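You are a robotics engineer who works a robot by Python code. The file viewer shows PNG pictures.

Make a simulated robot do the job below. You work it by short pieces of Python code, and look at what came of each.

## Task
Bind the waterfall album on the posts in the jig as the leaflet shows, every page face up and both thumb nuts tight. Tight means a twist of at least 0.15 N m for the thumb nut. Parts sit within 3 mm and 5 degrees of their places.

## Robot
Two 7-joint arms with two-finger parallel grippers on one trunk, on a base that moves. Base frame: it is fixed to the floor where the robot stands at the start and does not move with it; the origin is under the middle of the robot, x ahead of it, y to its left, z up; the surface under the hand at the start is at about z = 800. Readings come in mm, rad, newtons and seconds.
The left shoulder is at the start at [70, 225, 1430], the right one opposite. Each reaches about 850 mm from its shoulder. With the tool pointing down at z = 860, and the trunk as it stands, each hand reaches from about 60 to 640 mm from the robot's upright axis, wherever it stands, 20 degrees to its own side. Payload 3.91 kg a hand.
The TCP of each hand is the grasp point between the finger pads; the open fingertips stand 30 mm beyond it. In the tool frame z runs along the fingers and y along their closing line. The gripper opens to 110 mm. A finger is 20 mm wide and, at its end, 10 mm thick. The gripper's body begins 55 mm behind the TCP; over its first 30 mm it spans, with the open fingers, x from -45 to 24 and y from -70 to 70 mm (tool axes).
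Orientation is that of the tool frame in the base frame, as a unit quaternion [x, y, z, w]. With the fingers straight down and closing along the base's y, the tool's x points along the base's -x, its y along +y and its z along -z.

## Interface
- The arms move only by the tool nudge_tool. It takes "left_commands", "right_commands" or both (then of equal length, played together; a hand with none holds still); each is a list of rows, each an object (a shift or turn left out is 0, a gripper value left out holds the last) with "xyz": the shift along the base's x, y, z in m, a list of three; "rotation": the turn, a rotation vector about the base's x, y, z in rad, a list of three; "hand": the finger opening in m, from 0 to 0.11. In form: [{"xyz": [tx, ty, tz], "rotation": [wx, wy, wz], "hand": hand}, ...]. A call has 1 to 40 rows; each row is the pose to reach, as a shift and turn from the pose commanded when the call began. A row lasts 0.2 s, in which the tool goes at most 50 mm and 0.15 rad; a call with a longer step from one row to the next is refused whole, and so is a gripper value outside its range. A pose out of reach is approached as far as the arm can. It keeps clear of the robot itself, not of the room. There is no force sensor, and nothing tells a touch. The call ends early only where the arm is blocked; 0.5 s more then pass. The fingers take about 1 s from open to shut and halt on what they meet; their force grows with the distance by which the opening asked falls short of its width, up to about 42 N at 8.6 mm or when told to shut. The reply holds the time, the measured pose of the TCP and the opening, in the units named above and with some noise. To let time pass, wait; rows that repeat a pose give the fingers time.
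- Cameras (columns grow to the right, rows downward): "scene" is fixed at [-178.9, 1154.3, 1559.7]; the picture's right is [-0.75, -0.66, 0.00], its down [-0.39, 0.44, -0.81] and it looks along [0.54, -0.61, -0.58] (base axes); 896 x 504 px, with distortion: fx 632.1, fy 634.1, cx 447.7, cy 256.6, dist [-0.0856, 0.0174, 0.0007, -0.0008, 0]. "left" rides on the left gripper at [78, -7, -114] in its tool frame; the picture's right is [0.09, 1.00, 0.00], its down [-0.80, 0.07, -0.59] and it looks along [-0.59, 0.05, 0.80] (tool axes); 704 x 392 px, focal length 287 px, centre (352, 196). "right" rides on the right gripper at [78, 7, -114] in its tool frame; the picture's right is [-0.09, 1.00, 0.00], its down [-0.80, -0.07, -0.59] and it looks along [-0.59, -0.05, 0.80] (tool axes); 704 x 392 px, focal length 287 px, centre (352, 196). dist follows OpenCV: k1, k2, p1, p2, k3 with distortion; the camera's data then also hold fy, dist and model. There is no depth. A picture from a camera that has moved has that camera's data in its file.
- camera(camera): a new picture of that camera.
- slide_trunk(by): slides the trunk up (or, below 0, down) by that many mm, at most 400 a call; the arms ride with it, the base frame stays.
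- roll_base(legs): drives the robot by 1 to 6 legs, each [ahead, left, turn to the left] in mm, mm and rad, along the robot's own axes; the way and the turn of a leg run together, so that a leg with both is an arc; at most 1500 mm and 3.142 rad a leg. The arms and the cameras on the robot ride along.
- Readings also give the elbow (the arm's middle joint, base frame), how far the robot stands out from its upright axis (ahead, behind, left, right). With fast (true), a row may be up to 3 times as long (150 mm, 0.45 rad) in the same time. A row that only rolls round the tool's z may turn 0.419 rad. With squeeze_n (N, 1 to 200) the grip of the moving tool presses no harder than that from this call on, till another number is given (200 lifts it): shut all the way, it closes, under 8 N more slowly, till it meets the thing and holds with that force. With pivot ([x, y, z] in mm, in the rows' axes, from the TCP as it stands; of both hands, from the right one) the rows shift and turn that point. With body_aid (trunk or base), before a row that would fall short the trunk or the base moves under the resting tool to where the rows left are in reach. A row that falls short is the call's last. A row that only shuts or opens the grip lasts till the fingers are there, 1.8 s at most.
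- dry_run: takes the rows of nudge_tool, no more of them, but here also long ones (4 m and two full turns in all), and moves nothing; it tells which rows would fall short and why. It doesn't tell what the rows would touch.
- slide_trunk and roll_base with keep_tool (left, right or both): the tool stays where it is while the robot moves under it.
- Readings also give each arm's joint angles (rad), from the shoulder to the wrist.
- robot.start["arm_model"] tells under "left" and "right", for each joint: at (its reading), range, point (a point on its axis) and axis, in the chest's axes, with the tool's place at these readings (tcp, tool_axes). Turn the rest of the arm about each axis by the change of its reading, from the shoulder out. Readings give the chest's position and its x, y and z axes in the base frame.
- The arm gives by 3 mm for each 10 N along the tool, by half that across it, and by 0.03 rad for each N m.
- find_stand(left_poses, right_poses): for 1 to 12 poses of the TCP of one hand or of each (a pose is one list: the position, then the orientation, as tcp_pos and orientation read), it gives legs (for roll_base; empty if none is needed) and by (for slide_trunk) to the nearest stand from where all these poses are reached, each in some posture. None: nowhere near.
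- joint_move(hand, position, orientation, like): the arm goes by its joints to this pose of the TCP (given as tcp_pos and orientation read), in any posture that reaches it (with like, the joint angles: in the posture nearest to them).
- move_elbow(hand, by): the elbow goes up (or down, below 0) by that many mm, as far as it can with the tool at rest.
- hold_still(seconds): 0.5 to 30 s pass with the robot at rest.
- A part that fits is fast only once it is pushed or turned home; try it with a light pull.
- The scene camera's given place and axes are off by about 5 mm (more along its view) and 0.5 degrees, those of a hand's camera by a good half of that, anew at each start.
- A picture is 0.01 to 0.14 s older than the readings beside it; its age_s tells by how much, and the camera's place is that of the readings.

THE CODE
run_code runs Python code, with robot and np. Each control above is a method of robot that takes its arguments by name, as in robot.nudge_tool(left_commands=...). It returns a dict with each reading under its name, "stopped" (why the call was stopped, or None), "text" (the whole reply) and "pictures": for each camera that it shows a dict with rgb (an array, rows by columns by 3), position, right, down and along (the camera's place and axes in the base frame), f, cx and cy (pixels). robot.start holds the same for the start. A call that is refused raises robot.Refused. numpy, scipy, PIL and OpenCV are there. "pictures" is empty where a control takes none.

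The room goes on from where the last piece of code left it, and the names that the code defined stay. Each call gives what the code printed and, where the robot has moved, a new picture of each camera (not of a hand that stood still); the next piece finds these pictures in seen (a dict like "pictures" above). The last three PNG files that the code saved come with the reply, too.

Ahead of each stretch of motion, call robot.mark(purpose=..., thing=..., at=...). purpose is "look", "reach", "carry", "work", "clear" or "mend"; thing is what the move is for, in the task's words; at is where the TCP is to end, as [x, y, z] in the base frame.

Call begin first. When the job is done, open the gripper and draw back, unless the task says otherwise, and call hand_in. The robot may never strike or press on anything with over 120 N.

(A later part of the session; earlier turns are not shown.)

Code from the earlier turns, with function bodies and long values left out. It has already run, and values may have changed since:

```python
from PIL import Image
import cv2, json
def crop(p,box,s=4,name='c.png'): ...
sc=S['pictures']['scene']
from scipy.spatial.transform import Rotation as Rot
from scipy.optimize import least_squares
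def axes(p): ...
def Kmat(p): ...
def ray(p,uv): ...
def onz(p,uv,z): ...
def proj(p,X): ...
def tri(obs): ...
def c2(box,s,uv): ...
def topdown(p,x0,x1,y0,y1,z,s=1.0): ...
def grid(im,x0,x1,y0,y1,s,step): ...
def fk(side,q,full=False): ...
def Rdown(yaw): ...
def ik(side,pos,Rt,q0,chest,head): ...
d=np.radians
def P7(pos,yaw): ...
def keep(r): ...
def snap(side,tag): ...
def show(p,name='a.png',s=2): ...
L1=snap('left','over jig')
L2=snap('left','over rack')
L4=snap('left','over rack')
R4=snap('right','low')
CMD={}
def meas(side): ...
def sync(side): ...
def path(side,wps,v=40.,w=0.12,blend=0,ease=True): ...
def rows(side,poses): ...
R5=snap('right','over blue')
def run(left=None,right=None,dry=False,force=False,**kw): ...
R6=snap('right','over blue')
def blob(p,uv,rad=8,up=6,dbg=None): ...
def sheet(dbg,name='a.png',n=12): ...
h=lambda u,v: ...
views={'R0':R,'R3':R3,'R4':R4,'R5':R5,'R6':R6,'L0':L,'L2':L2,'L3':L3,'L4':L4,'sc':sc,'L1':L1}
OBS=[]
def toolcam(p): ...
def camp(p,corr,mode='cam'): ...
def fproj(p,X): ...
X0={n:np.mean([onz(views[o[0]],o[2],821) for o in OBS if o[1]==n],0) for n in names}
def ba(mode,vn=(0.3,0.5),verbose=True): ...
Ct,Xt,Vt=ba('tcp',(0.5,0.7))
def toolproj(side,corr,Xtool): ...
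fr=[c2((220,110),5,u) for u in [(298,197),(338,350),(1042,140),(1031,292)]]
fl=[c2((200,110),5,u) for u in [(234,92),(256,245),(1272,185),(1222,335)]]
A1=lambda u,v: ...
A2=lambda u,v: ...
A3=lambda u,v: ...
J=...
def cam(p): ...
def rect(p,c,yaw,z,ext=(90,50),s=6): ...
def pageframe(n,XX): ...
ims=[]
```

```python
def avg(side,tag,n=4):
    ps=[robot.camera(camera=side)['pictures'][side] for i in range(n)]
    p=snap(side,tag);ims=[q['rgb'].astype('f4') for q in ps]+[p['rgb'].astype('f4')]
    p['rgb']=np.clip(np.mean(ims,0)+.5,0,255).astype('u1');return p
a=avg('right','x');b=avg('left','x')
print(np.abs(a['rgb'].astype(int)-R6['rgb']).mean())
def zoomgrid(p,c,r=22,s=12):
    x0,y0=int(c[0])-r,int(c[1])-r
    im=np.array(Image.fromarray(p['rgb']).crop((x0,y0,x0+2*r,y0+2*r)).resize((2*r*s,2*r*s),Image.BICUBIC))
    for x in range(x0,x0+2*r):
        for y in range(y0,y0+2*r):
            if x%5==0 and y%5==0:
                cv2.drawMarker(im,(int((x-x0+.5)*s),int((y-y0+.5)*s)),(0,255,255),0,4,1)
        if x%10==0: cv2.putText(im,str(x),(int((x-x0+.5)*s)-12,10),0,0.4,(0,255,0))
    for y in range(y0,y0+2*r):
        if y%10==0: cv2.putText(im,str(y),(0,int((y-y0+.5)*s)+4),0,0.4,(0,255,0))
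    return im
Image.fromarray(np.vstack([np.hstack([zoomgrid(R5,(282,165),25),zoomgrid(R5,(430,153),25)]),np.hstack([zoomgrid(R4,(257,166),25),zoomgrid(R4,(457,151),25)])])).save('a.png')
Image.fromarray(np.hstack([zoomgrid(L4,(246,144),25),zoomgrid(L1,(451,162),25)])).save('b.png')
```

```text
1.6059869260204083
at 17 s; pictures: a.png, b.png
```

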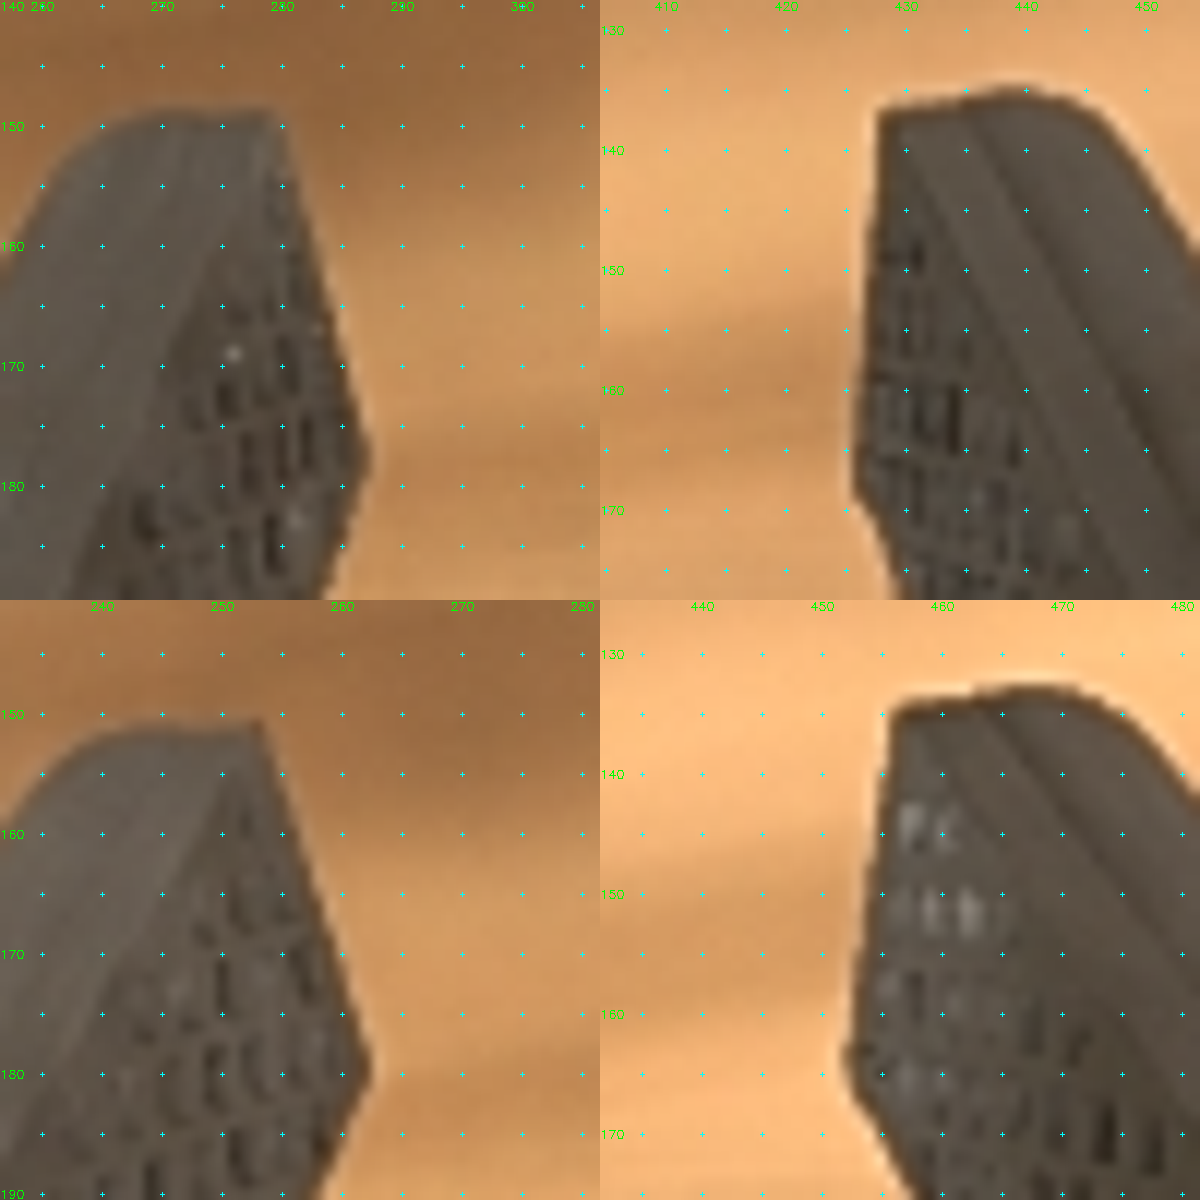

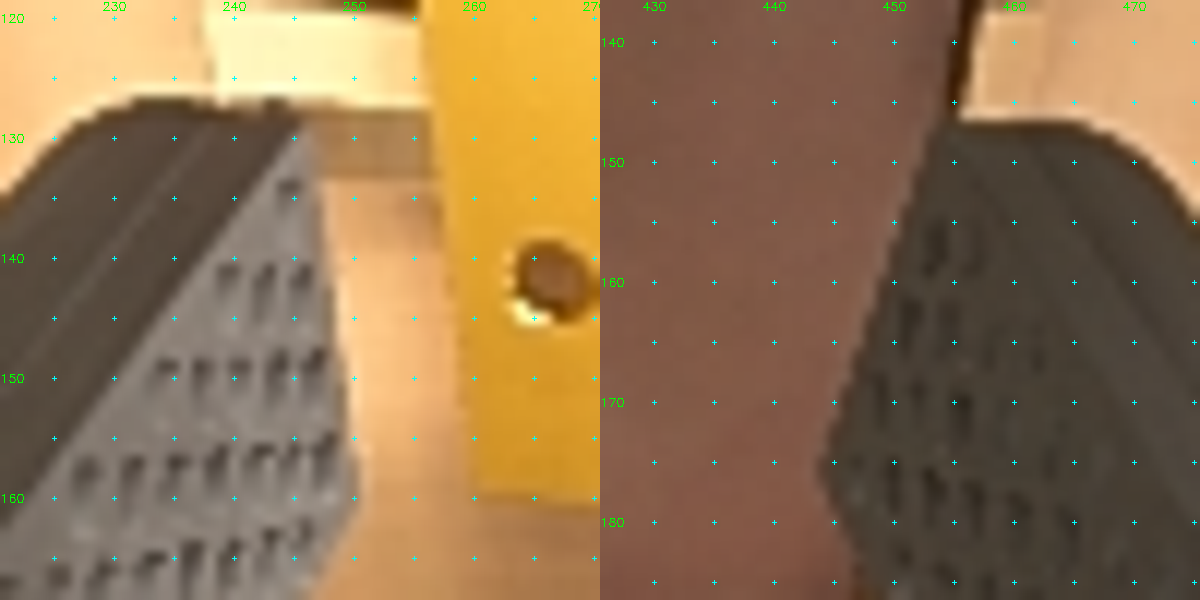

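```python
FING=[('right',79.9,[(279.7,148.3),(287.5,178.5),(427.6,136.7),(425.4,168.3)]),
      ('right',110.,[(253.4,150.3),(262.7,180.5),(455.7,134.4),(451.7,164.5)]),
      ('left',109.9,[(246.3,128.0),(250.6,159.0),(453.7,146.3),(443.4,176.2)])]
for k in ('post2 tip','post1 tip','post2 base','post1 base','corner back-right in','corner front-right in','corner back-left in','screw left'):
    X0[k]=tri([(camp(views[v],Ct[views[v]['side']]+Vt[v],'tcp'),uv) for v,uv in J[k]])[0]
    OBS+= [(v,k,np.array(uv),0.5) for v,uv in J[k]]
PAGES=['blue','red','yellow','green','pink','white','bar']
def ba2(mode='tcp',vn=(0.5,0.7),verbose=True,extra=None):
    names=sorted({o[1] for o in OBS});vs=[v for v in views if v!='sc']
    def unpack(x):
        C={'left':x[0:6],'right':x[6:12],'scene':x[12:18]}
        X={n:x[21+3*i:24+3*i] for i,n in enumerate(names)}
        o=21+3*len(names);Vv={v:x[o+6*i:o+6*i+6] for i,v in enumerate(vs)};Vv['sc']=np.zeros(6)
        return C,X,Vv,x[18:21]
    def f(x):
        C,X,Vv,F=unpack(x);cams={v:camp(p,C[p['side']]+Vv[v],mode) for v,p in views.items()}
        r=[(fproj(cams[v],X[n])-uv)/s for v,n,uv,s in OBS]
        r+=[C['left']/[3,3,3,5,5,5],C['right']/[3,3,3,5,5,5],C['scene']/[5,5,10,9,9,9],F/[1,0.5,0.7]]
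        r+=[Vv[v]/np.repeat(vn,3) for v in vs]
        zs=np.array([X[n+k][2] for n in PAGES[:6] for k in '12']);r.append((zs-zs.mean())/0.3)
        r.append(np.array([(np.linalg.norm(X[n+'1']-X[n+'2'])-100)/0.25 for n in PAGES]))
        for side,o,uv in FING:
            w=10+F[0];y=o/2+F[1];z=30+F[2]
            r.append((toolproj(side,C[side],np.array([[w,-y,z],[-w,-y,z],[w,y,z],[-w,y,z]]))-uv).ravel()/0.4)
        if extra: r+=extra(C,X,Vv,cams)
        return np.concatenate(r)
    x0=np.r_[np.zeros(21),np.concatenate([X0[n] for n in names]),np.zeros(6*len(vs))]
    s=least_squares(f,x0,loss='soft_l1',f_scale=2)
    C,X,Vv,F=unpack(s.x);sd=np.sqrt(np.diag(np.linalg.inv(s.jac.T@s.jac)))
    print(mode,vn,'cost',s.cost,'n',len(OBS)*2,'finger',F)
    if verbose:
        for i,k in enumerate(C): print(k,C[k],'sd',sd[6*i:6*i+6])
        for i,n in enumerate(names): print(n,X[n],'sd',sd[21+3*i:24+3*i])
        for v in vs: print(v,Vv[v])
    return C,X,Vv
Cc,Xc,Vc=ba2('cam',verbose=False);print(Cc,Xc['blue1'],Xc['red1'])
Ct,Xt,Vt=ba2()
```

```text
cam (0.5, 0.7) cost 45.193950206462844 n 188 finger [-0.34  0.26 -0.18]
{'left': array([1.21, 0.69, 4.36, 1.05, 0.23, 5.76]), 'right': array([-1.53, -0.92,  0.88, -3.13, -1.06, -1.97]), 'scene': array([ 4.17, -1.71, -1.95,  7.05, -5.62,  3.89])} [508.21 103.95 815.79] [313.93 672.13 815.67]
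tcp (0.5, 0.7) cost 37.26095375305518 n 188 finger [-0.31  0.45 -0.11]
left [ 1.28  1.23  3.83 -2.16  0.4   6.06] sd [0.26 0.48 0.79 1.47 1.24 0.95]
right [-1.65 -0.79  0.35 -3.65 -1.78 -1.3 ] sd [0.24 0.48 0.82 1.6  1.29 0.93]
scene [ 4.23 -2.2  -1.28  6.62 -6.48  3.61] sd [3.25 2.89 2.9  2.33 2.63 3.24]
bar1 [370.99 675.65 817.61] sd [0.45 0.45 1.14]
bar2 [379.35 575.97 817.41] sd [0.38 0.4  1.15]
blue1 [507.73 102.32 816.39] sd [0.39 0.37 0.97]
blue2 [500.98   2.58 816.36] sd [0.43 0.41 0.96]
corner back-left in [276.81 467.15 822.5 ] sd [0.59 0.71 1.25]
corner back-right in [303.45 313.94 822.18] sd [0.54 0.52 1.44]
corner front-right in [234.77 301.68 822.32] sd [0.63 0.53 1.42]
green1 [589.57  96.88 816.39] sd [0.47 0.42 0.98]
green2 [582.76  -2.82 816.43] sd [0.49 0.45 0.98]
pink1 [224.11 663.3  816.35] sd [0.47 0.46 0.97]
pink2 [232.35 563.68 816.31] sd [0.41 0.41 0.97]
post1 base [270.63 437.65 818.66] sd [0.59 0.68 1.28]
post1 tip [270.89 438.19 840.09] sd [0.58 0.69 1.25]
post2 base [288.14 339.12 819.03] sd [0.56 0.55 1.4 ]
post2 tip [287.88 339.64 840.47] sd [0.54 0.54 1.37]
red1 [313.76 670.93 816.33] sd [0.42 0.43 0.97]
red2 [322.1  571.23 816.39] sd [0.35 0.38 0.98]
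screw left [238.4  483.23 803.97] sd [0.67 0.75 1.27]
white1 [412.96 108.86 816.45] sd [0.34 0.34 0.94]
white2 [406.32   9.02 816.21] sd [0.4  0.4  0.93]
yellow1 [352.1  114.41 816.37] sd [0.34 0.35 0.94]
yellow2 [345.48  14.81 816.25] sd [0.44 0.41 0.97]
R0 [-0.01  0.21  0.22  0.19  0.14 -0.23]
R3 [ 0.29  0.06 -1.02 -0.08 -0.12  0.18]
R4 [ 0.06  0.41 -0.16  0.23 -0.06  0.34]
R5 [-0.13 -0.22  0.62 -0.31 -0.3  -0.08]
R6 [-0.16  0.08  0.31  0.12  0.28 -0.16]
L0 [ 0.18 -0.43 -0.06 -0.25 -0.05 -0.08]
L2 [ 1.11  0.16 -0.23  0.09 -0.67 -0.15]
L3 [-0.07  0.22  0.31  0.22  0.    0.09]
L4 [-0.35 -0.32 -0.33 -0.18  0.21 -0.04]
L1 [-0.82 -0.15  0.17 -0.11  0.56  0.08]
at 17 s; pictures: none, as the robot has not moved
```

```python
W={'blue':60,'red':55,'yellow':50,'green':44,'pink':38,'white':32,'bar':16}
HOFF={n:(w/2-9 if n!='bar' else 0) for n,w in W.items()}
SGN={'right':-90,'left':90}
def ex_(y): return np.array([np.cos(y),np.sin(y),0.])
def ey_(y): return np.array([-np.sin(y),np.cos(y),0.])
def grasp_pose(n,side,depth=4.5):
    c,yw=pageframe(n,Xt);p=c-HOFF[n]*ex_(yw);p[2]=c[2]-depth+30
    return p,Rdown(yw+d(SGN[side]))
def comp(side,p,r):
    """command that makes the readings equal p,r, given the present offset"""
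    mp,mr=meas(side);cp,cr=CMD[side]
    return np.array(p)-(mp-cp),(mr*cr.inv()).inv()*r
def grip(side,h): return [(CMD[side][0],CMD[side][1],h)]
gp,gr=grasp_pose('blue','right');print(gp)
p,r_=comp('right',gp,gr)
robot.mark(purpose='reach',thing='blue page',at=list(map(float,gp)))
r=run(right=path('right',[(p+[0,0,22],r_,None),(p,r_,None)],v=16))
R7=snap('right','at blue');show(R7)
```

```text
[483.4   53.87 841.87]
NOTE ["right joints allow a turn about the tool's z of: [2.618, -6.283]"]
right at [482.7  53.9 841.3] err [ 0.4  -0.77 -2.67] rot err deg [-0.25 -0.23  0.34] open 79.9 q [ 0.26  0.01 -0.    1.33  0.54 -1.59  1.15]
at 19 s; pictures: scene, right, a.png
```

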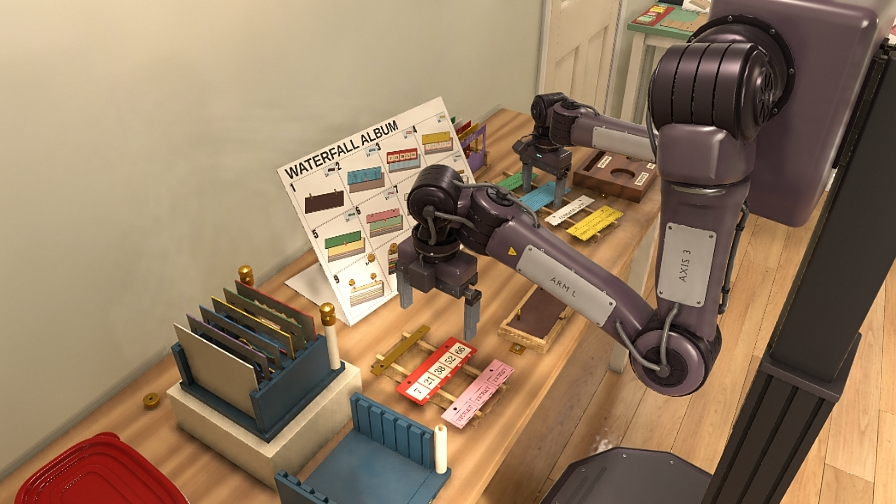

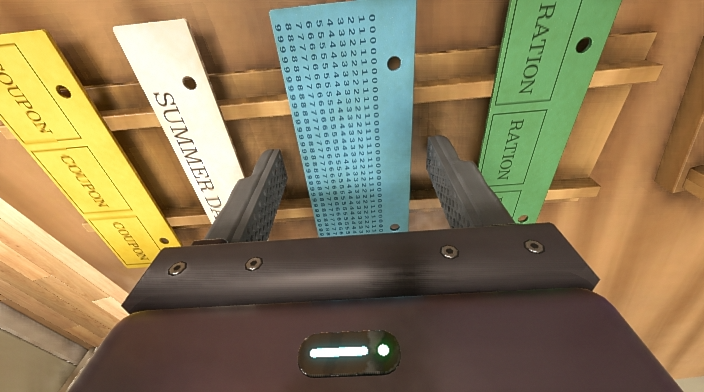

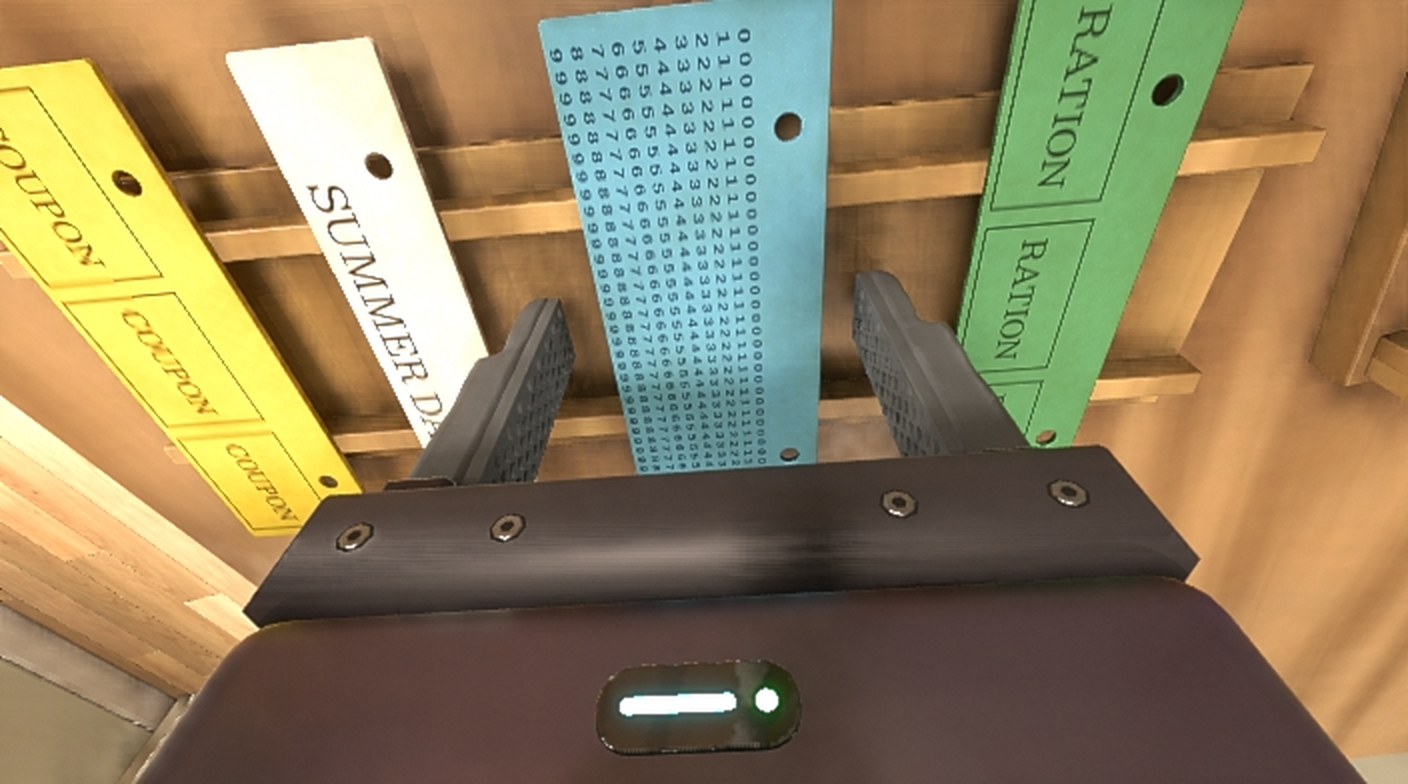

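```python
def tcam(p):
    q=dict(p);q['quat']=[0,0,0,1];q['tcp']=np.zeros(3);return camp(q,Ct[p['side']],'tcp')
def holes_tool(p,n,z0=25.5,dbgname='b.png'):
    """holes of the page between the fingers, in the tool frame (page square to the tool)"""
    side=p['side'];sg=1 if side=='right' else -1
    tc=tcam(p);dbg=[];uvs=[]
    for x in (50,-50):
        uv=fproj(tc,[x,sg*HOFF[n],z0]);dist=(np.array([x,0,z0])-tc['position'])@tc['along']
        uvs.append(blob(p,uv,(6.0 if x>0 else 5.2)*287/dist,dbg=dbg)[0])
    a=onz(tc,uvs,z0);zc=tc['position'][2]
    z=zc+(z0-zc)*100/np.linalg.norm(a[0]-a[1]);a=onz(tc,uvs,z)
    if dbgname: sheet([cv2.resize(x,(220,220)) for x in dbg],dbgname,2)
    print('holes px',np.array(uvs).ravel(),'tool',a.ravel(),'mid',a.mean(0),'turn deg',np.degrees(np.arctan2(a[0,1]-a[1,1],a[0,0]-a[1,0])))
    return a,np.array(uvs)
def addview(name,p,guess,skip=()):
    """add hole sightings of untouched pages"""
    views[name]=p;dbg=[];c=cam(p)
    for n in guess:
        uv=fproj(c,Xt[n]);dist=(Xt[n]-c['position'])@c['along']
        res=blob(p,uv,max(4.5,6.3*287/dist),dbg=dbg);print(n,res[0]-uv);OBS.append((name,n,res[0],0.3))
    return dbg
a,_=holes_tool(R7,'blue')
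dbg=addview('R7',R7,['blue1','blue2','white1','yellow1','yellow2','green1'])
Ct,Xt,Vt=ba2(verbose=False);print(Ct,Xt['blue1'],Vt['R7'])
a,_=holes_tool(R7,'blue')
```

```text
holes px [393.44  62.85 394.29 227.  ] tool [ 48.93  21.75  26.18 -51.07  22.1   26.18] mid [-1.07 21.93 26.18] turn deg -0.19982242613491155
blue1 [-0.21  2.06]
blue2 [0.39 0.11]
white1 [2.56 2.38]
yellow1 [4.  2.2]
yellow2 [1.88 0.3 ]
green1 [-2.12  2.33]
tcp (0.5, 0.7) cost 41.28860356906745 n 200 finger [-0.3   0.51 -0.1 ]
{'left': array([ 1.29,  1.25,  3.7 , -2.24,  0.43,  6.02]), 'right': array([-1.66, -0.74,  0.1 , -3.79, -1.71, -1.48]), 'scene': array([ 4.24, -2.13, -1.55,  6.56, -6.52,  3.48])} [507.67 102.13 816.32] [-0.19 -0.19 -1.04 -0.1   0.33 -0.43]
holes px [393.44  62.86 394.29 226.94] tool [ 49.03  21.77  26.06 -50.97  22.1   26.06] mid [-0.97 21.93 26.06] turn deg -0.1875919996734136
at 19 s; pictures: b.png
```

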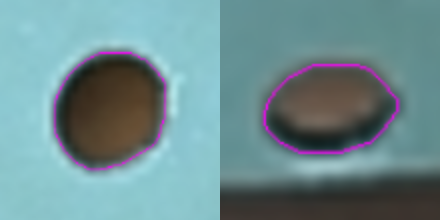

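```python
robot.mark(purpose='reach',thing='blue page',at=list(map(float,gp)))
r=run(right=grip('right',0),squeeze_n=15)
R8=snap('right','blue gripped');a,_=holes_tool(R8,'blue');show(R8)
```

```text
NOTE ["right joints allow a turn about the tool's z of: [2.618, -6.283]"]
right at [482.4  54.  841.8] err [ 0.1  -0.67 -2.17] rot err deg [-0.01 -0.16  0.42] open 59.6 q [ 0.26  0.01 -0.    1.33  0.54 -1.59  1.15]
holes px [391.37  64.81 397.93 229.12] tool [ 48.74  20.61  24.   -51.19  24.21  24.  ] mid [-1.22 22.41 24.  ] turn deg -2.063690213507695
at 21 s; pictures: scene, right, b.png, a.png
```

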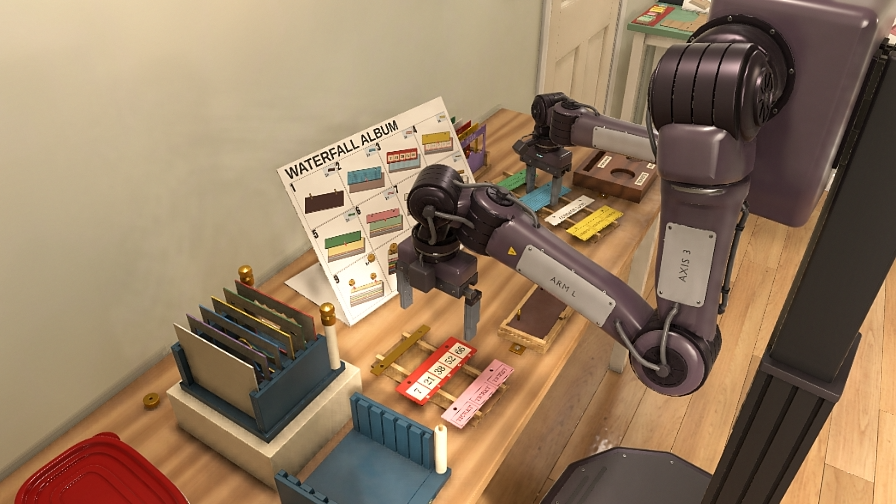

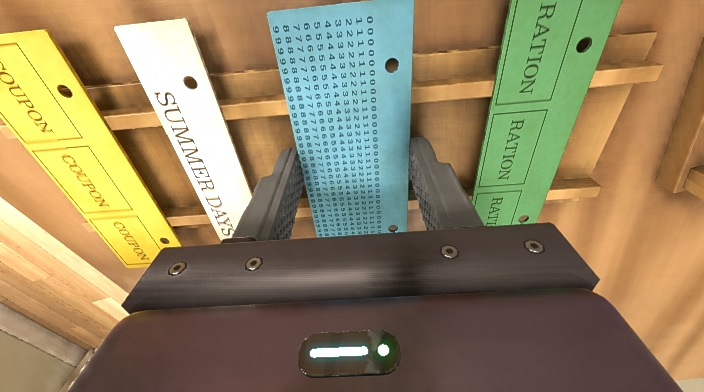

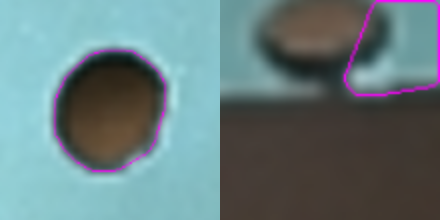

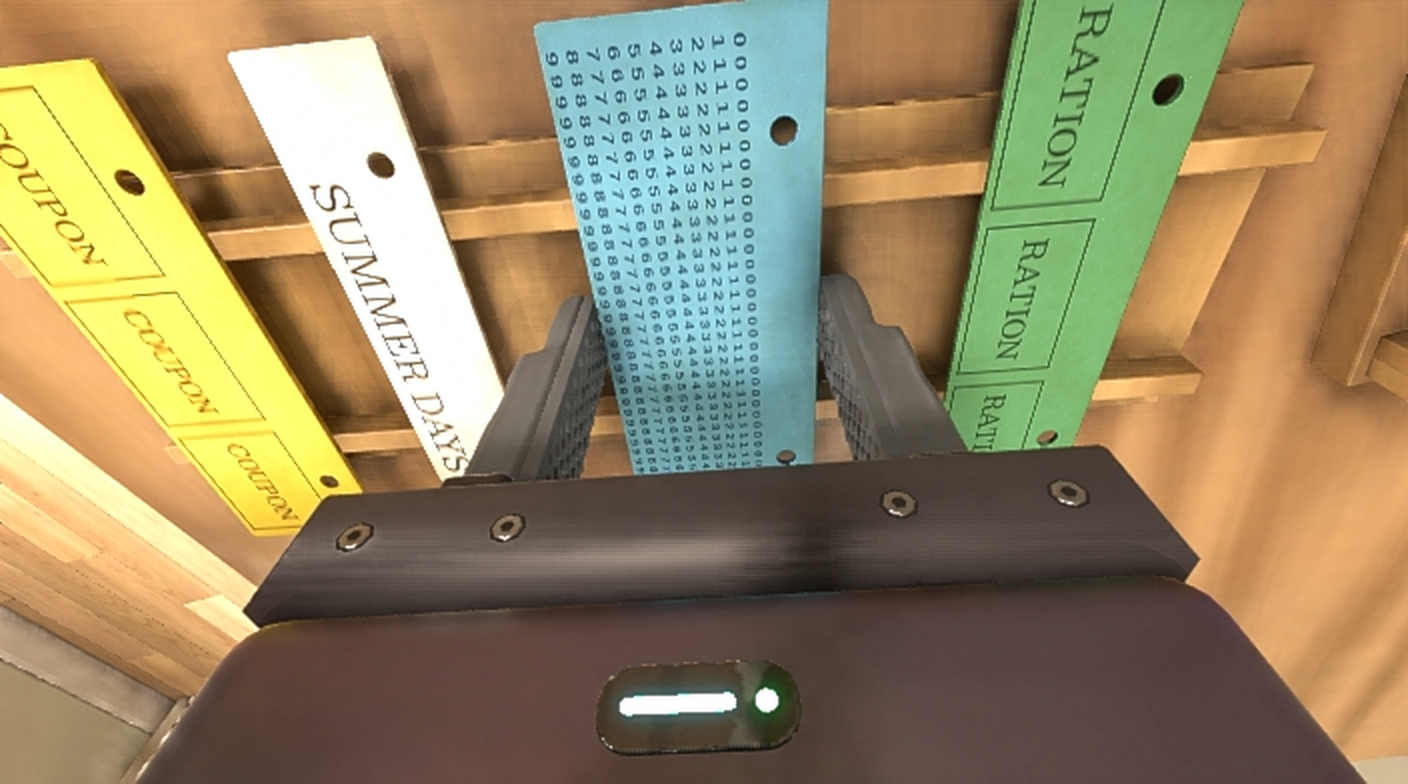

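```python
def masked(p,uv,rad):
    q=dict(p);im=p['rgb'].copy();Vv,Uu=np.mgrid[0:392,0:704]
    edge=247.5-(Uu-165)*24.5/387 if p['side']=='right' else 216.3+(Uu-146)*28.2/408
    m=Vv>edge-2.2;ring=(np.hypot(Uu-uv[0],Vv-uv[1])<rad*1.1)&(np.hypot(Uu-uv[0],Vv-uv[1])>rad*.65)&~m
    im[m]=np.median(im[ring],0);q['rgb']=im;return q
def holes_tool(p,n,z0=25.5,x0=0,dbgname='b.png'):
    side=p['side'];sg=1 if side=='right' else -1
    tc=tcam(p);dbg=[];uvs=[]
    for x in (50+x0,-50+x0):
        uv=fproj(tc,[x,sg*HOFF[n],z0]);dist=(np.array([x,0,z0])-tc['position'])@tc['along'];rad=(6.0 if x>0 else 5.4)*287/dist
        uvs.append(blob(masked(p,uv,rad),uv,rad,dbg=dbg)[0])
    a=onz(tc,uvs,z0);zc=tc['position'][2]
    z=zc+(z0-zc)*100/np.linalg.norm(a[0]-a[1]);a=onz(tc,uvs,z)
    if dbgname: sheet([cv2.resize(x,(220,220)) for x in dbg],dbgname,2)
    print('holes px',np.array(uvs).ravel(),'tool',a.ravel(),'mid',a.mean(0),'turn deg',np.degrees(np.arctan2(a[0,1]-a[1,1],a[0,0]-a[1,0])))
    return a,np.array(uvs)
a,_=holes_tool(R8,'blue',x0=-2)
POST=[(Xt['post1 tip']+Xt['post1 base'])/2,(Xt['post2 tip']+Xt['post2 base'])/2]
PM=(POST[0]+POST[1])/2;v=POST[0]-POST[1];JY=np.arctan2(-v[0],v[1]);ZT=840.3
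print(PM,np.degrees(JY))
def place_pose(side,a,ztop,front=0,pm=None,jy=None):
    """TCP pose that puts the holes a (tool frame) over the posts, page top at ztop"""
    pm=PM if pm is None else pm;jy=JY if jy is None else jy
    turn=np.arctan2(a[0,1]-a[1,1],a[0,0]-a[1,0])
    Rt=Rdown(jy+d(SGN[side])+turn)
    p=np.array([pm[0],pm[1],ztop])-front*ex_(jy)-Rt.apply(a.mean(0))
    return p,Rt
hp,hr=place_pose('right',a,ZT+14,16);print(hp)
p,r_=comp('right',hp,hr);c0=CMD['right'][0]
robot.mark(purpose='carry',thing='blue page',at=list(map(float,hp)))
pp=path('right',[(c0+[0,0,45],None,None),([c0[0]-90,c0[1]+90,905],Rdown(d(-90)),None),(p+[5,-40,18],r_,None),(p,r_,None)],v=32,blend=0.8)
r=run(right=pp)
R9=snap('right','blue hover');a,_=holes_tool(R9,'blue',x0=-2);show(R9)
```

```text
holes px [391.39  64.8  392.58 227.92] tool [ 48.31  20.83  25.99 -51.69  20.97  25.99] mid [-1.69 20.9  25.99] turn deg -0.07635760028347402
[279.32 388.6  829.51] 9.926102806664632
[242.68 383.93 880.29]
NOTE ["right joints allow a turn about the tool's z of: [1.571, -2.094]"]
right at [242.7 384.8 879.7] err [ 0.12  0.2  -2.76] rot err deg [-0.11  0.07  0.23] open 59.6 q [ 0.11  0.04 -1.14  1.71  0.67 -1.76  1.93]
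holes px [391.44  64.84 392.69 227.89] tool [ 48.28  20.86  26.05 -51.72  21.05  26.05] mid [-1.72 20.96 26.05] turn deg -0.10670358646894622
at 25 s; pictures: scene, right, b.png, a.png
```

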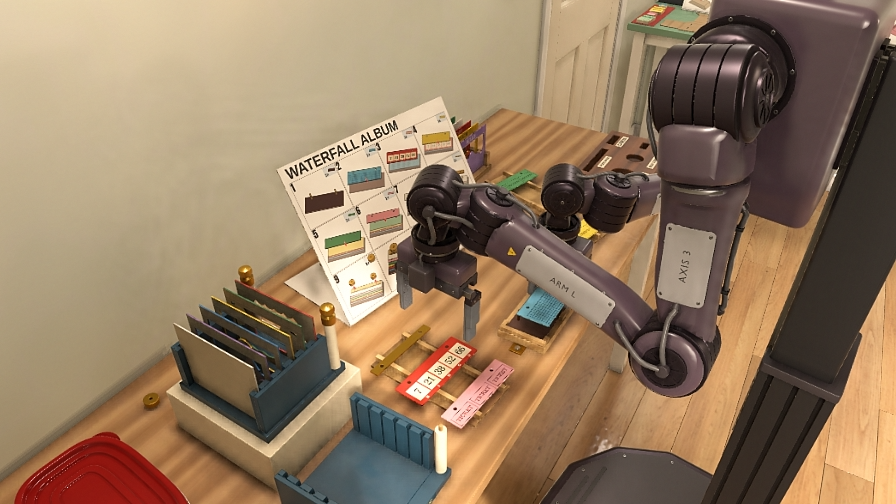

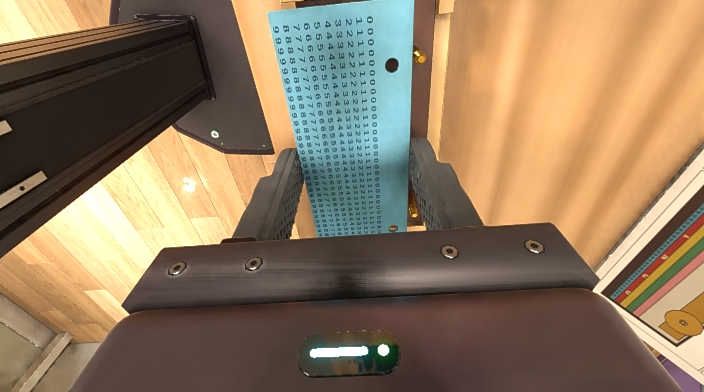

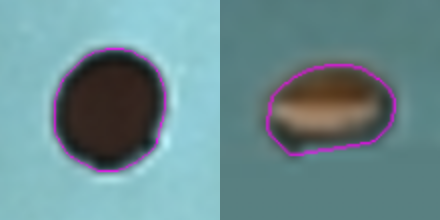

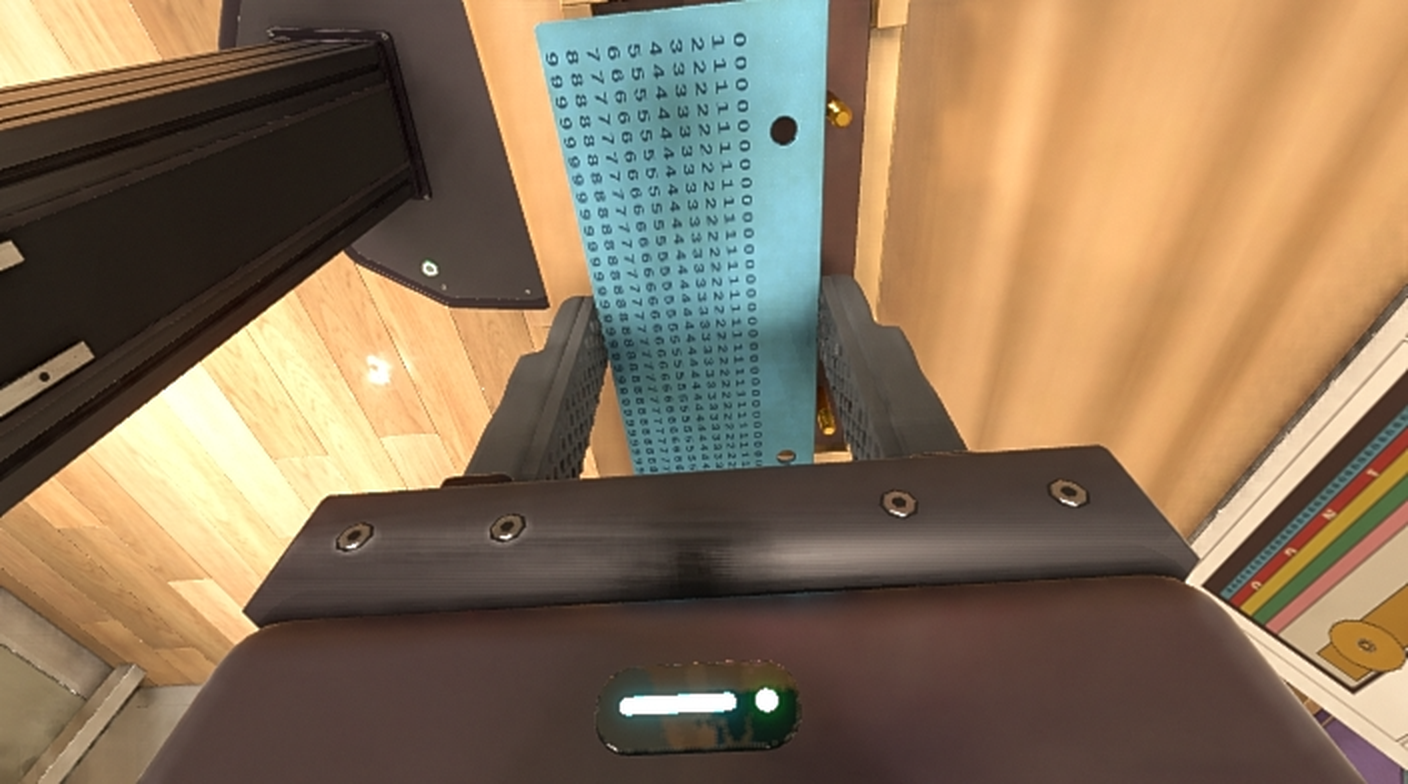

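```python
def zoom(p,c,r=16,s=18,marks=(),circ=()):
    x0,y0=int(round(c[0]))-r,int(round(c[1]))-r
    im=np.array(Image.fromarray(p['rgb']).crop((x0,y0,x0+2*r,y0+2*r)).resize((2*r*s,2*r*s),Image.BICUBIC))
    T=lambda uv:(int(round((uv[0]-x0+.5)*s)),int(round((uv[1]-y0+.5)*s)))
    for x in range(x0,x0+2*r):
        if x%5==0: cv2.putText(im,str(x),(T((x,0))[0]-12,10),0,0.4,(0,255,0))
        for y in range(y0,y0+2*r):
            if x%5==0 and y%5==0: cv2.drawMarker(im,T((x,y)),(0,255,255),0,4,1)
    for y in range(y0,y0+2*r):
        if y%5==0: cv2.putText(im,str(y),(0,T((0,y))[1]+4),0,0.4,(0,255,0))
    for m in marks: cv2.drawMarker(im,T(m),(255,0,255),0,12,1)
    for cc in circ:
        for uv in cc: cv2.circle(im,T(uv),1,(255,0,255),-1)
    return im
def ring(c,X,r,n=28):
    t=np.arange(n)*2*np.pi/n;return fproj(c,np.array(X)+r*np.c_[np.cos(t),np.sin(t),0*t])
def postview(p,posts=None,zs=((840.3,1.5),(837.3,2.5),(819,2.5)),name='a.png',r=16,s=18):
    c=cam(p);ims=[]
    for P in (POST if posts is None else posts):
        Xs=[np.array([P[0],P[1],z]) for z,_ in zs]
        ims.append(zoom(p,fproj(c,Xs[1]),r,s,marks=[fproj(c,Xs[0])],circ=[ring(c,Xx,rr) for Xx,(_,rr) in zip(Xs,zs)]));print('tip predicted',fproj(c,Xs[0]))
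    Image.fromarray(np.hstack(ims)).save(name)
R9a=avg('right','blue hover')
postview(R9a)
Image.fromarray(np.hstack([zoom(R9a,(418,54)),zoom(R9a,(412,208))])).save('b.png')
```

```text
tip predicted [420.95  57.06]
tip predicted [413.77 214.06]
at 25 s; pictures: a.png, b.png
```

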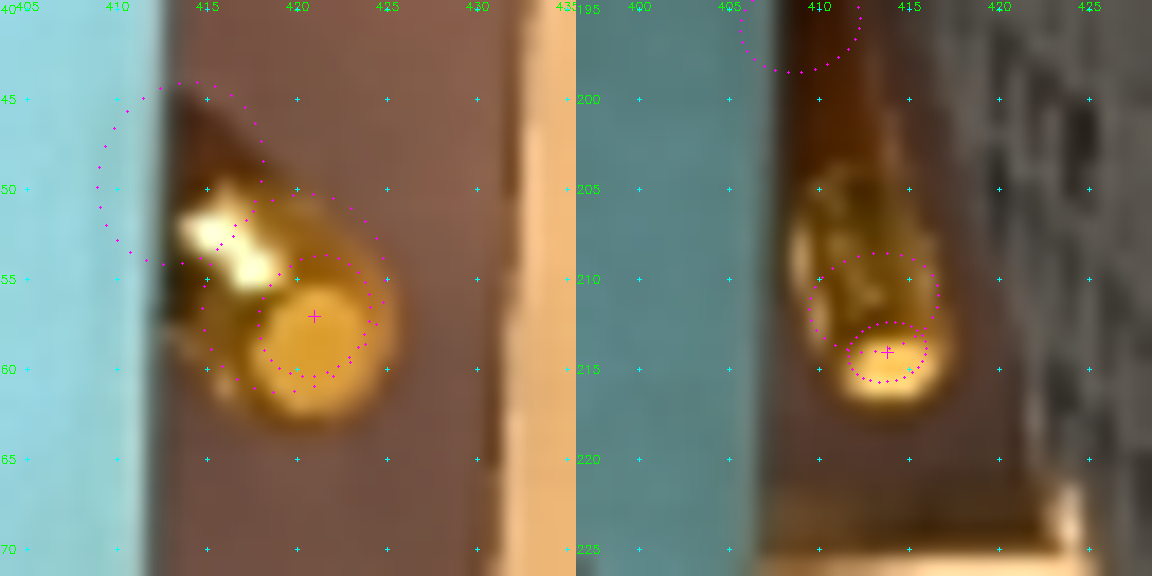

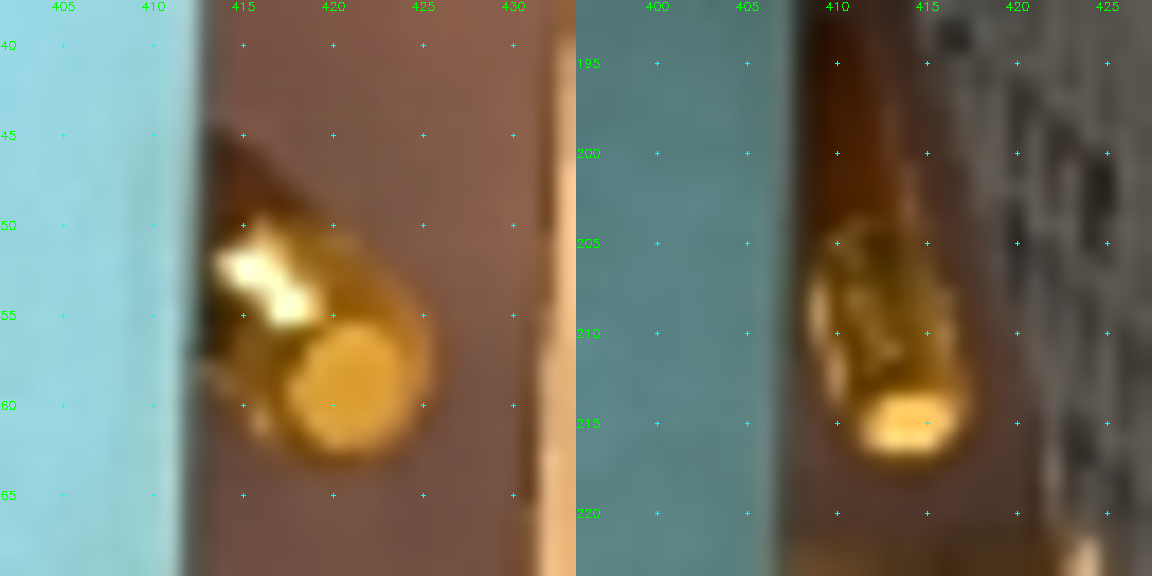

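```python
def posts_from(p,uvs):
    c=cam(p);a=onz(c,uvs,ZT);zc=c['position'][2];z=zc+(ZT-zc)*100/np.linalg.norm(a[0]-a[1]);a=onz(c,uvs,z)
    if a[0,1]<a[1,1]: a=a[::-1]
    v=a[0]-a[1];jy=np.arctan2(-v[0],v[1]);print('tips',a.ravel(),'mid',a.mean(0),'yaw',np.degrees(jy))
    return a.mean(0),jy
pm,jy=posts_from(R9a,[(420.9,59.1),(413.9,215.0)])
tp,tr=place_pose('right',a,pm[2]+4.5,0,pm,jy);print(tp)
p,r_=comp('right',tp,tr);c0=CMD['right'][0]
robot.mark(purpose='carry',thing='blue page',at=list(map(float,tp)))
r=run(right=path('right',[(p+[0,0,3],r_,None),(p,r_,None)],v=8))
R10=avg('right','blue over tips');show(R10)
def through(p,a,pm,jy,name='b.png'):
    c=cam(p);tc=tcam(p);ims=[]
    P=[pm+50*ey_(jy),pm-50*ey_(jy)]
    if p['side']=='left': P=P[::-1]
    for hh,PP in zip(a,P):
        ims.append(zoom(p,fproj(tc,hh),12,24,marks=[fproj(c,PP)],circ=[ring(tc,hh,3.2),ring(c,PP,1.5,14)]))
        below=np.array([hh[0],hh[1],(Rot.from_quat(p['quat']).inv().apply(PP-p['tcp']))[2]])
        print('hole px',fproj(tc,hh),'tip predicted',fproj(c,PP),'tip if centred',fproj(tc,below))
    Image.fromarray(np.hstack(ims)).save(name)
through(R10,a,pm,jy)
```

```text
tips [270.87 437.   840.34 288.2  338.51 840.34] mid [279.53 387.76 840.34] yaw 9.982279366755355
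[258.59 385.86 870.89]
NOTE ["right joints allow a turn about the tool's z of: [1.571, -2.094]"]
right at [259.6 385.3 871.4] err [ 1.13 -0.35 -2.26] rot err deg [-0.02 -0.    0.42] open 59.6 q [ 0.1   0.01 -1.08  1.66  0.65 -1.73  1.88]
hole px [391.44  64.84] tip predicted [388.51  61.14] tip if centred [390.21  62.4 ]
hole px [392.69 227.89] tip predicted [390.16 222.27] tip if centred [391.83 222.84]
at 27 s; pictures: scene, right, a.png, b.png
```

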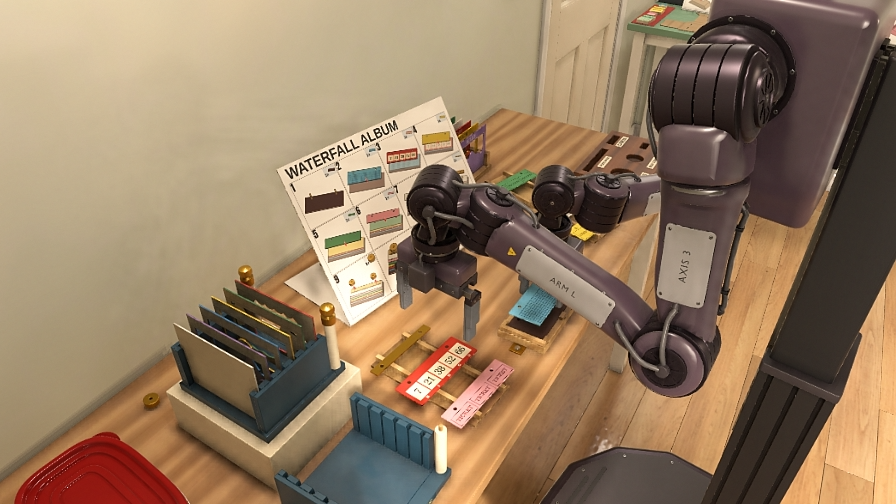

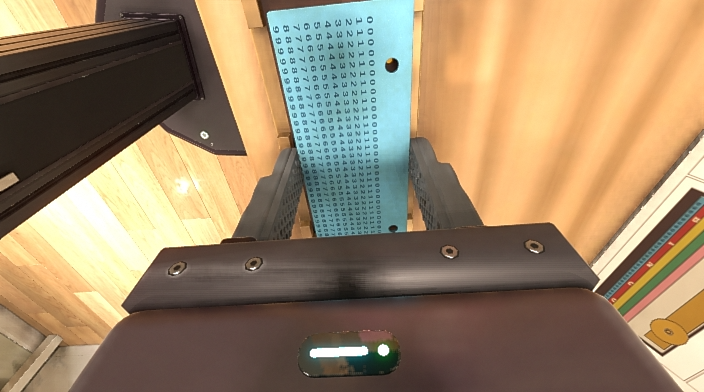

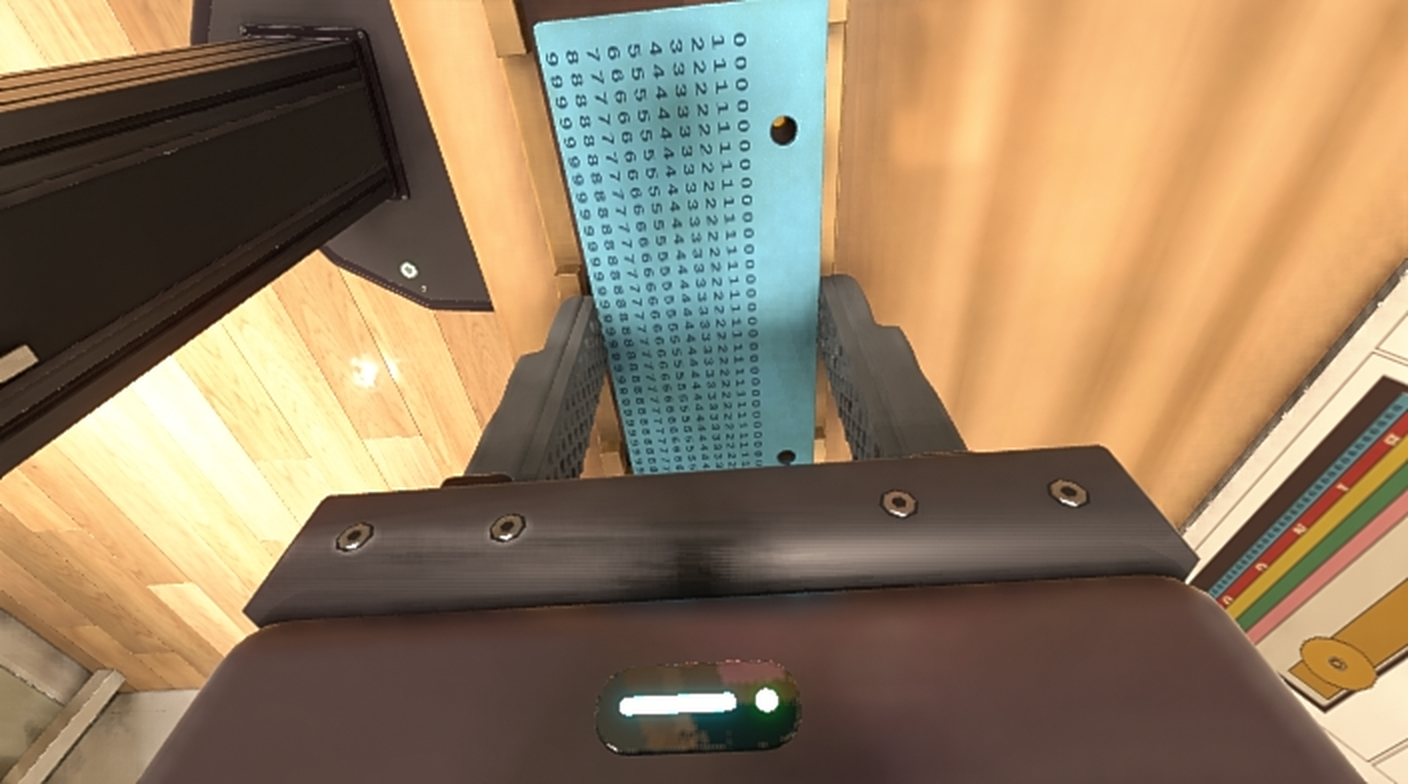

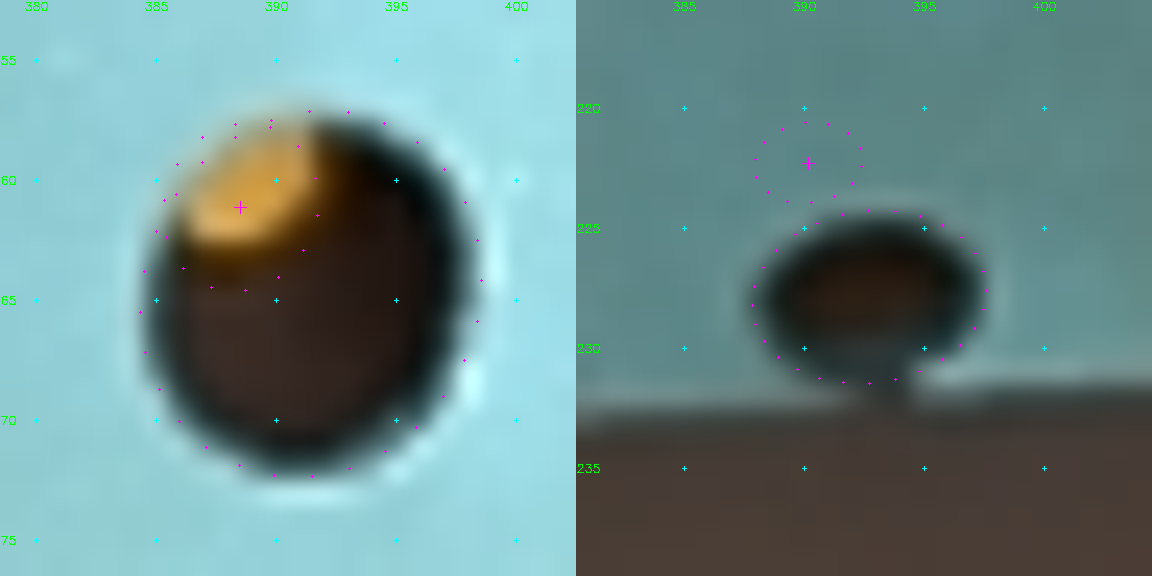

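```python
def tip_offset(p,hh,uv,ztip):
    """base-frame shift that centres hole hh (tool frame) on the tip seen at uv"""
    Rt=Rot.from_quat(p['quat']);T=onz(cam(p),uv,ztip);H=p['tcp']+Rt.apply(hh);dd=T-H;print('shift',dd[:2],'page above tip',-dd[2]);return np.array([dd[0],dd[1],0])
dd=tip_offset(R10,a[0],(388.5,59.3),pm[2])
c0,cr=CMD['right'];cr=Rot.from_euler('z',d(-0.15))*cr
robot.mark(purpose='carry',thing='blue page',at=list(map(float,meas('right')[0]+dd+[0,0,-7])))
r=run(right=[(c0+dd+[0,0,-0.7],cr,None),(c0+dd+[0,0,-2],cr,None),(c0+dd+[0,0,-4],cr,None),(c0+dd+[0,0,-7],cr,None)])
R11=avg('right','blue on tips');through(R11,a,pm,jy)
```

```text
shift [-1.    1.25] page above tip 5.103748102150462
NOTE ["right joints allow a turn about the tool's z of: [1.571, -2.269]"]
right at [256.5 386.3 864.6] err [-0.97 -0.61 -2.06] rot err deg [-0.02 -0.    0.57] open 59.6 q [ 0.09  0.   -1.07  1.64  0.65 -1.7   1.88]
hole px [391.44  64.84] tip predicted [396.58  67.4 ] tip if centred [391.86  65.69]
hole px [392.69 227.89] tip predicted [395.74 230.63] tip if centred [393.02 229.8 ]
at 28 s; pictures: scene, right, b.png
```

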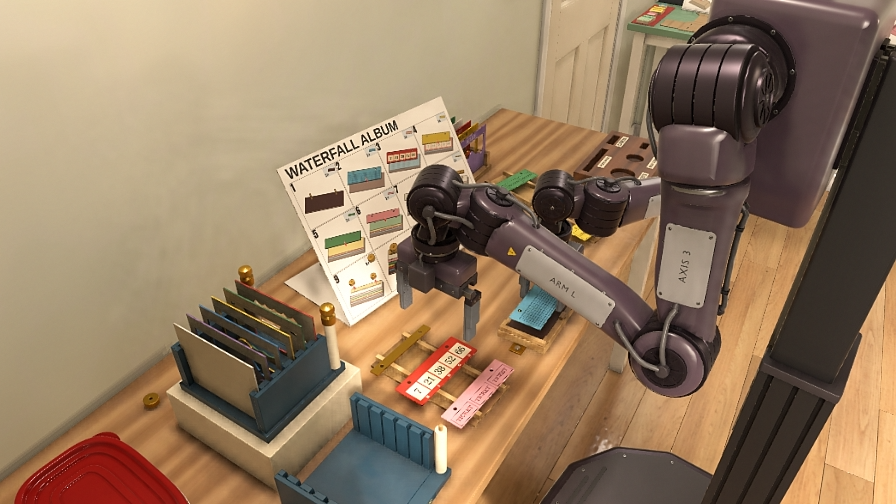

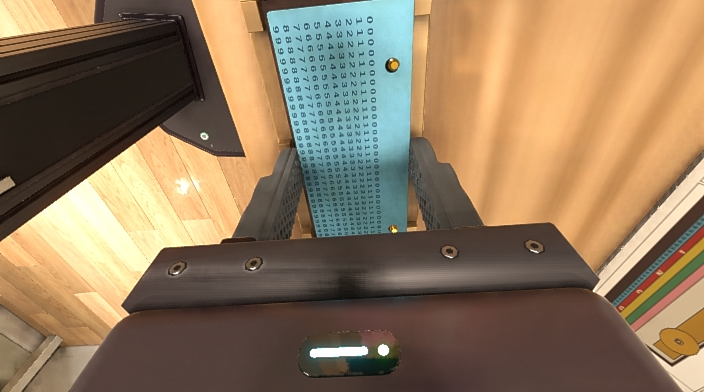

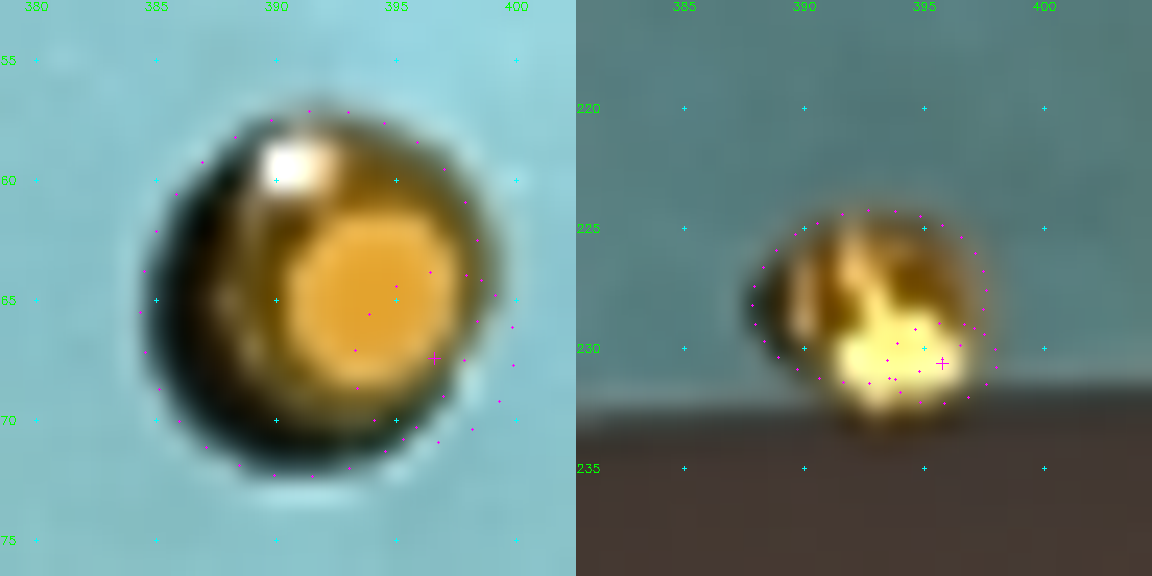

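```python
c0,cr=CMD['right'];tgt=c0+0.5*ex_(jy)+[0,0,-10]
robot.mark(purpose='carry',thing='blue page',at=[257.5,386.4,854.5])
r=run(right=path('right',[(tgt,cr,None)],v=4)+[(tgt,cr,70)])
R12=avg('right','blue released');show(R12)
```

```text
NOTE ["right joints allow a turn about the tool's z of: [1.745, -2.269]"]
right at [257.8 387.8 854.7] err [-0.16  0.81 -1.96] rot err deg [-0.25 -0.1   0.32] open 70.4 q [ 0.08 -0.01 -1.07  1.61  0.65 -1.68  1.87]
at 30 s; pictures: scene, right, a.png
```

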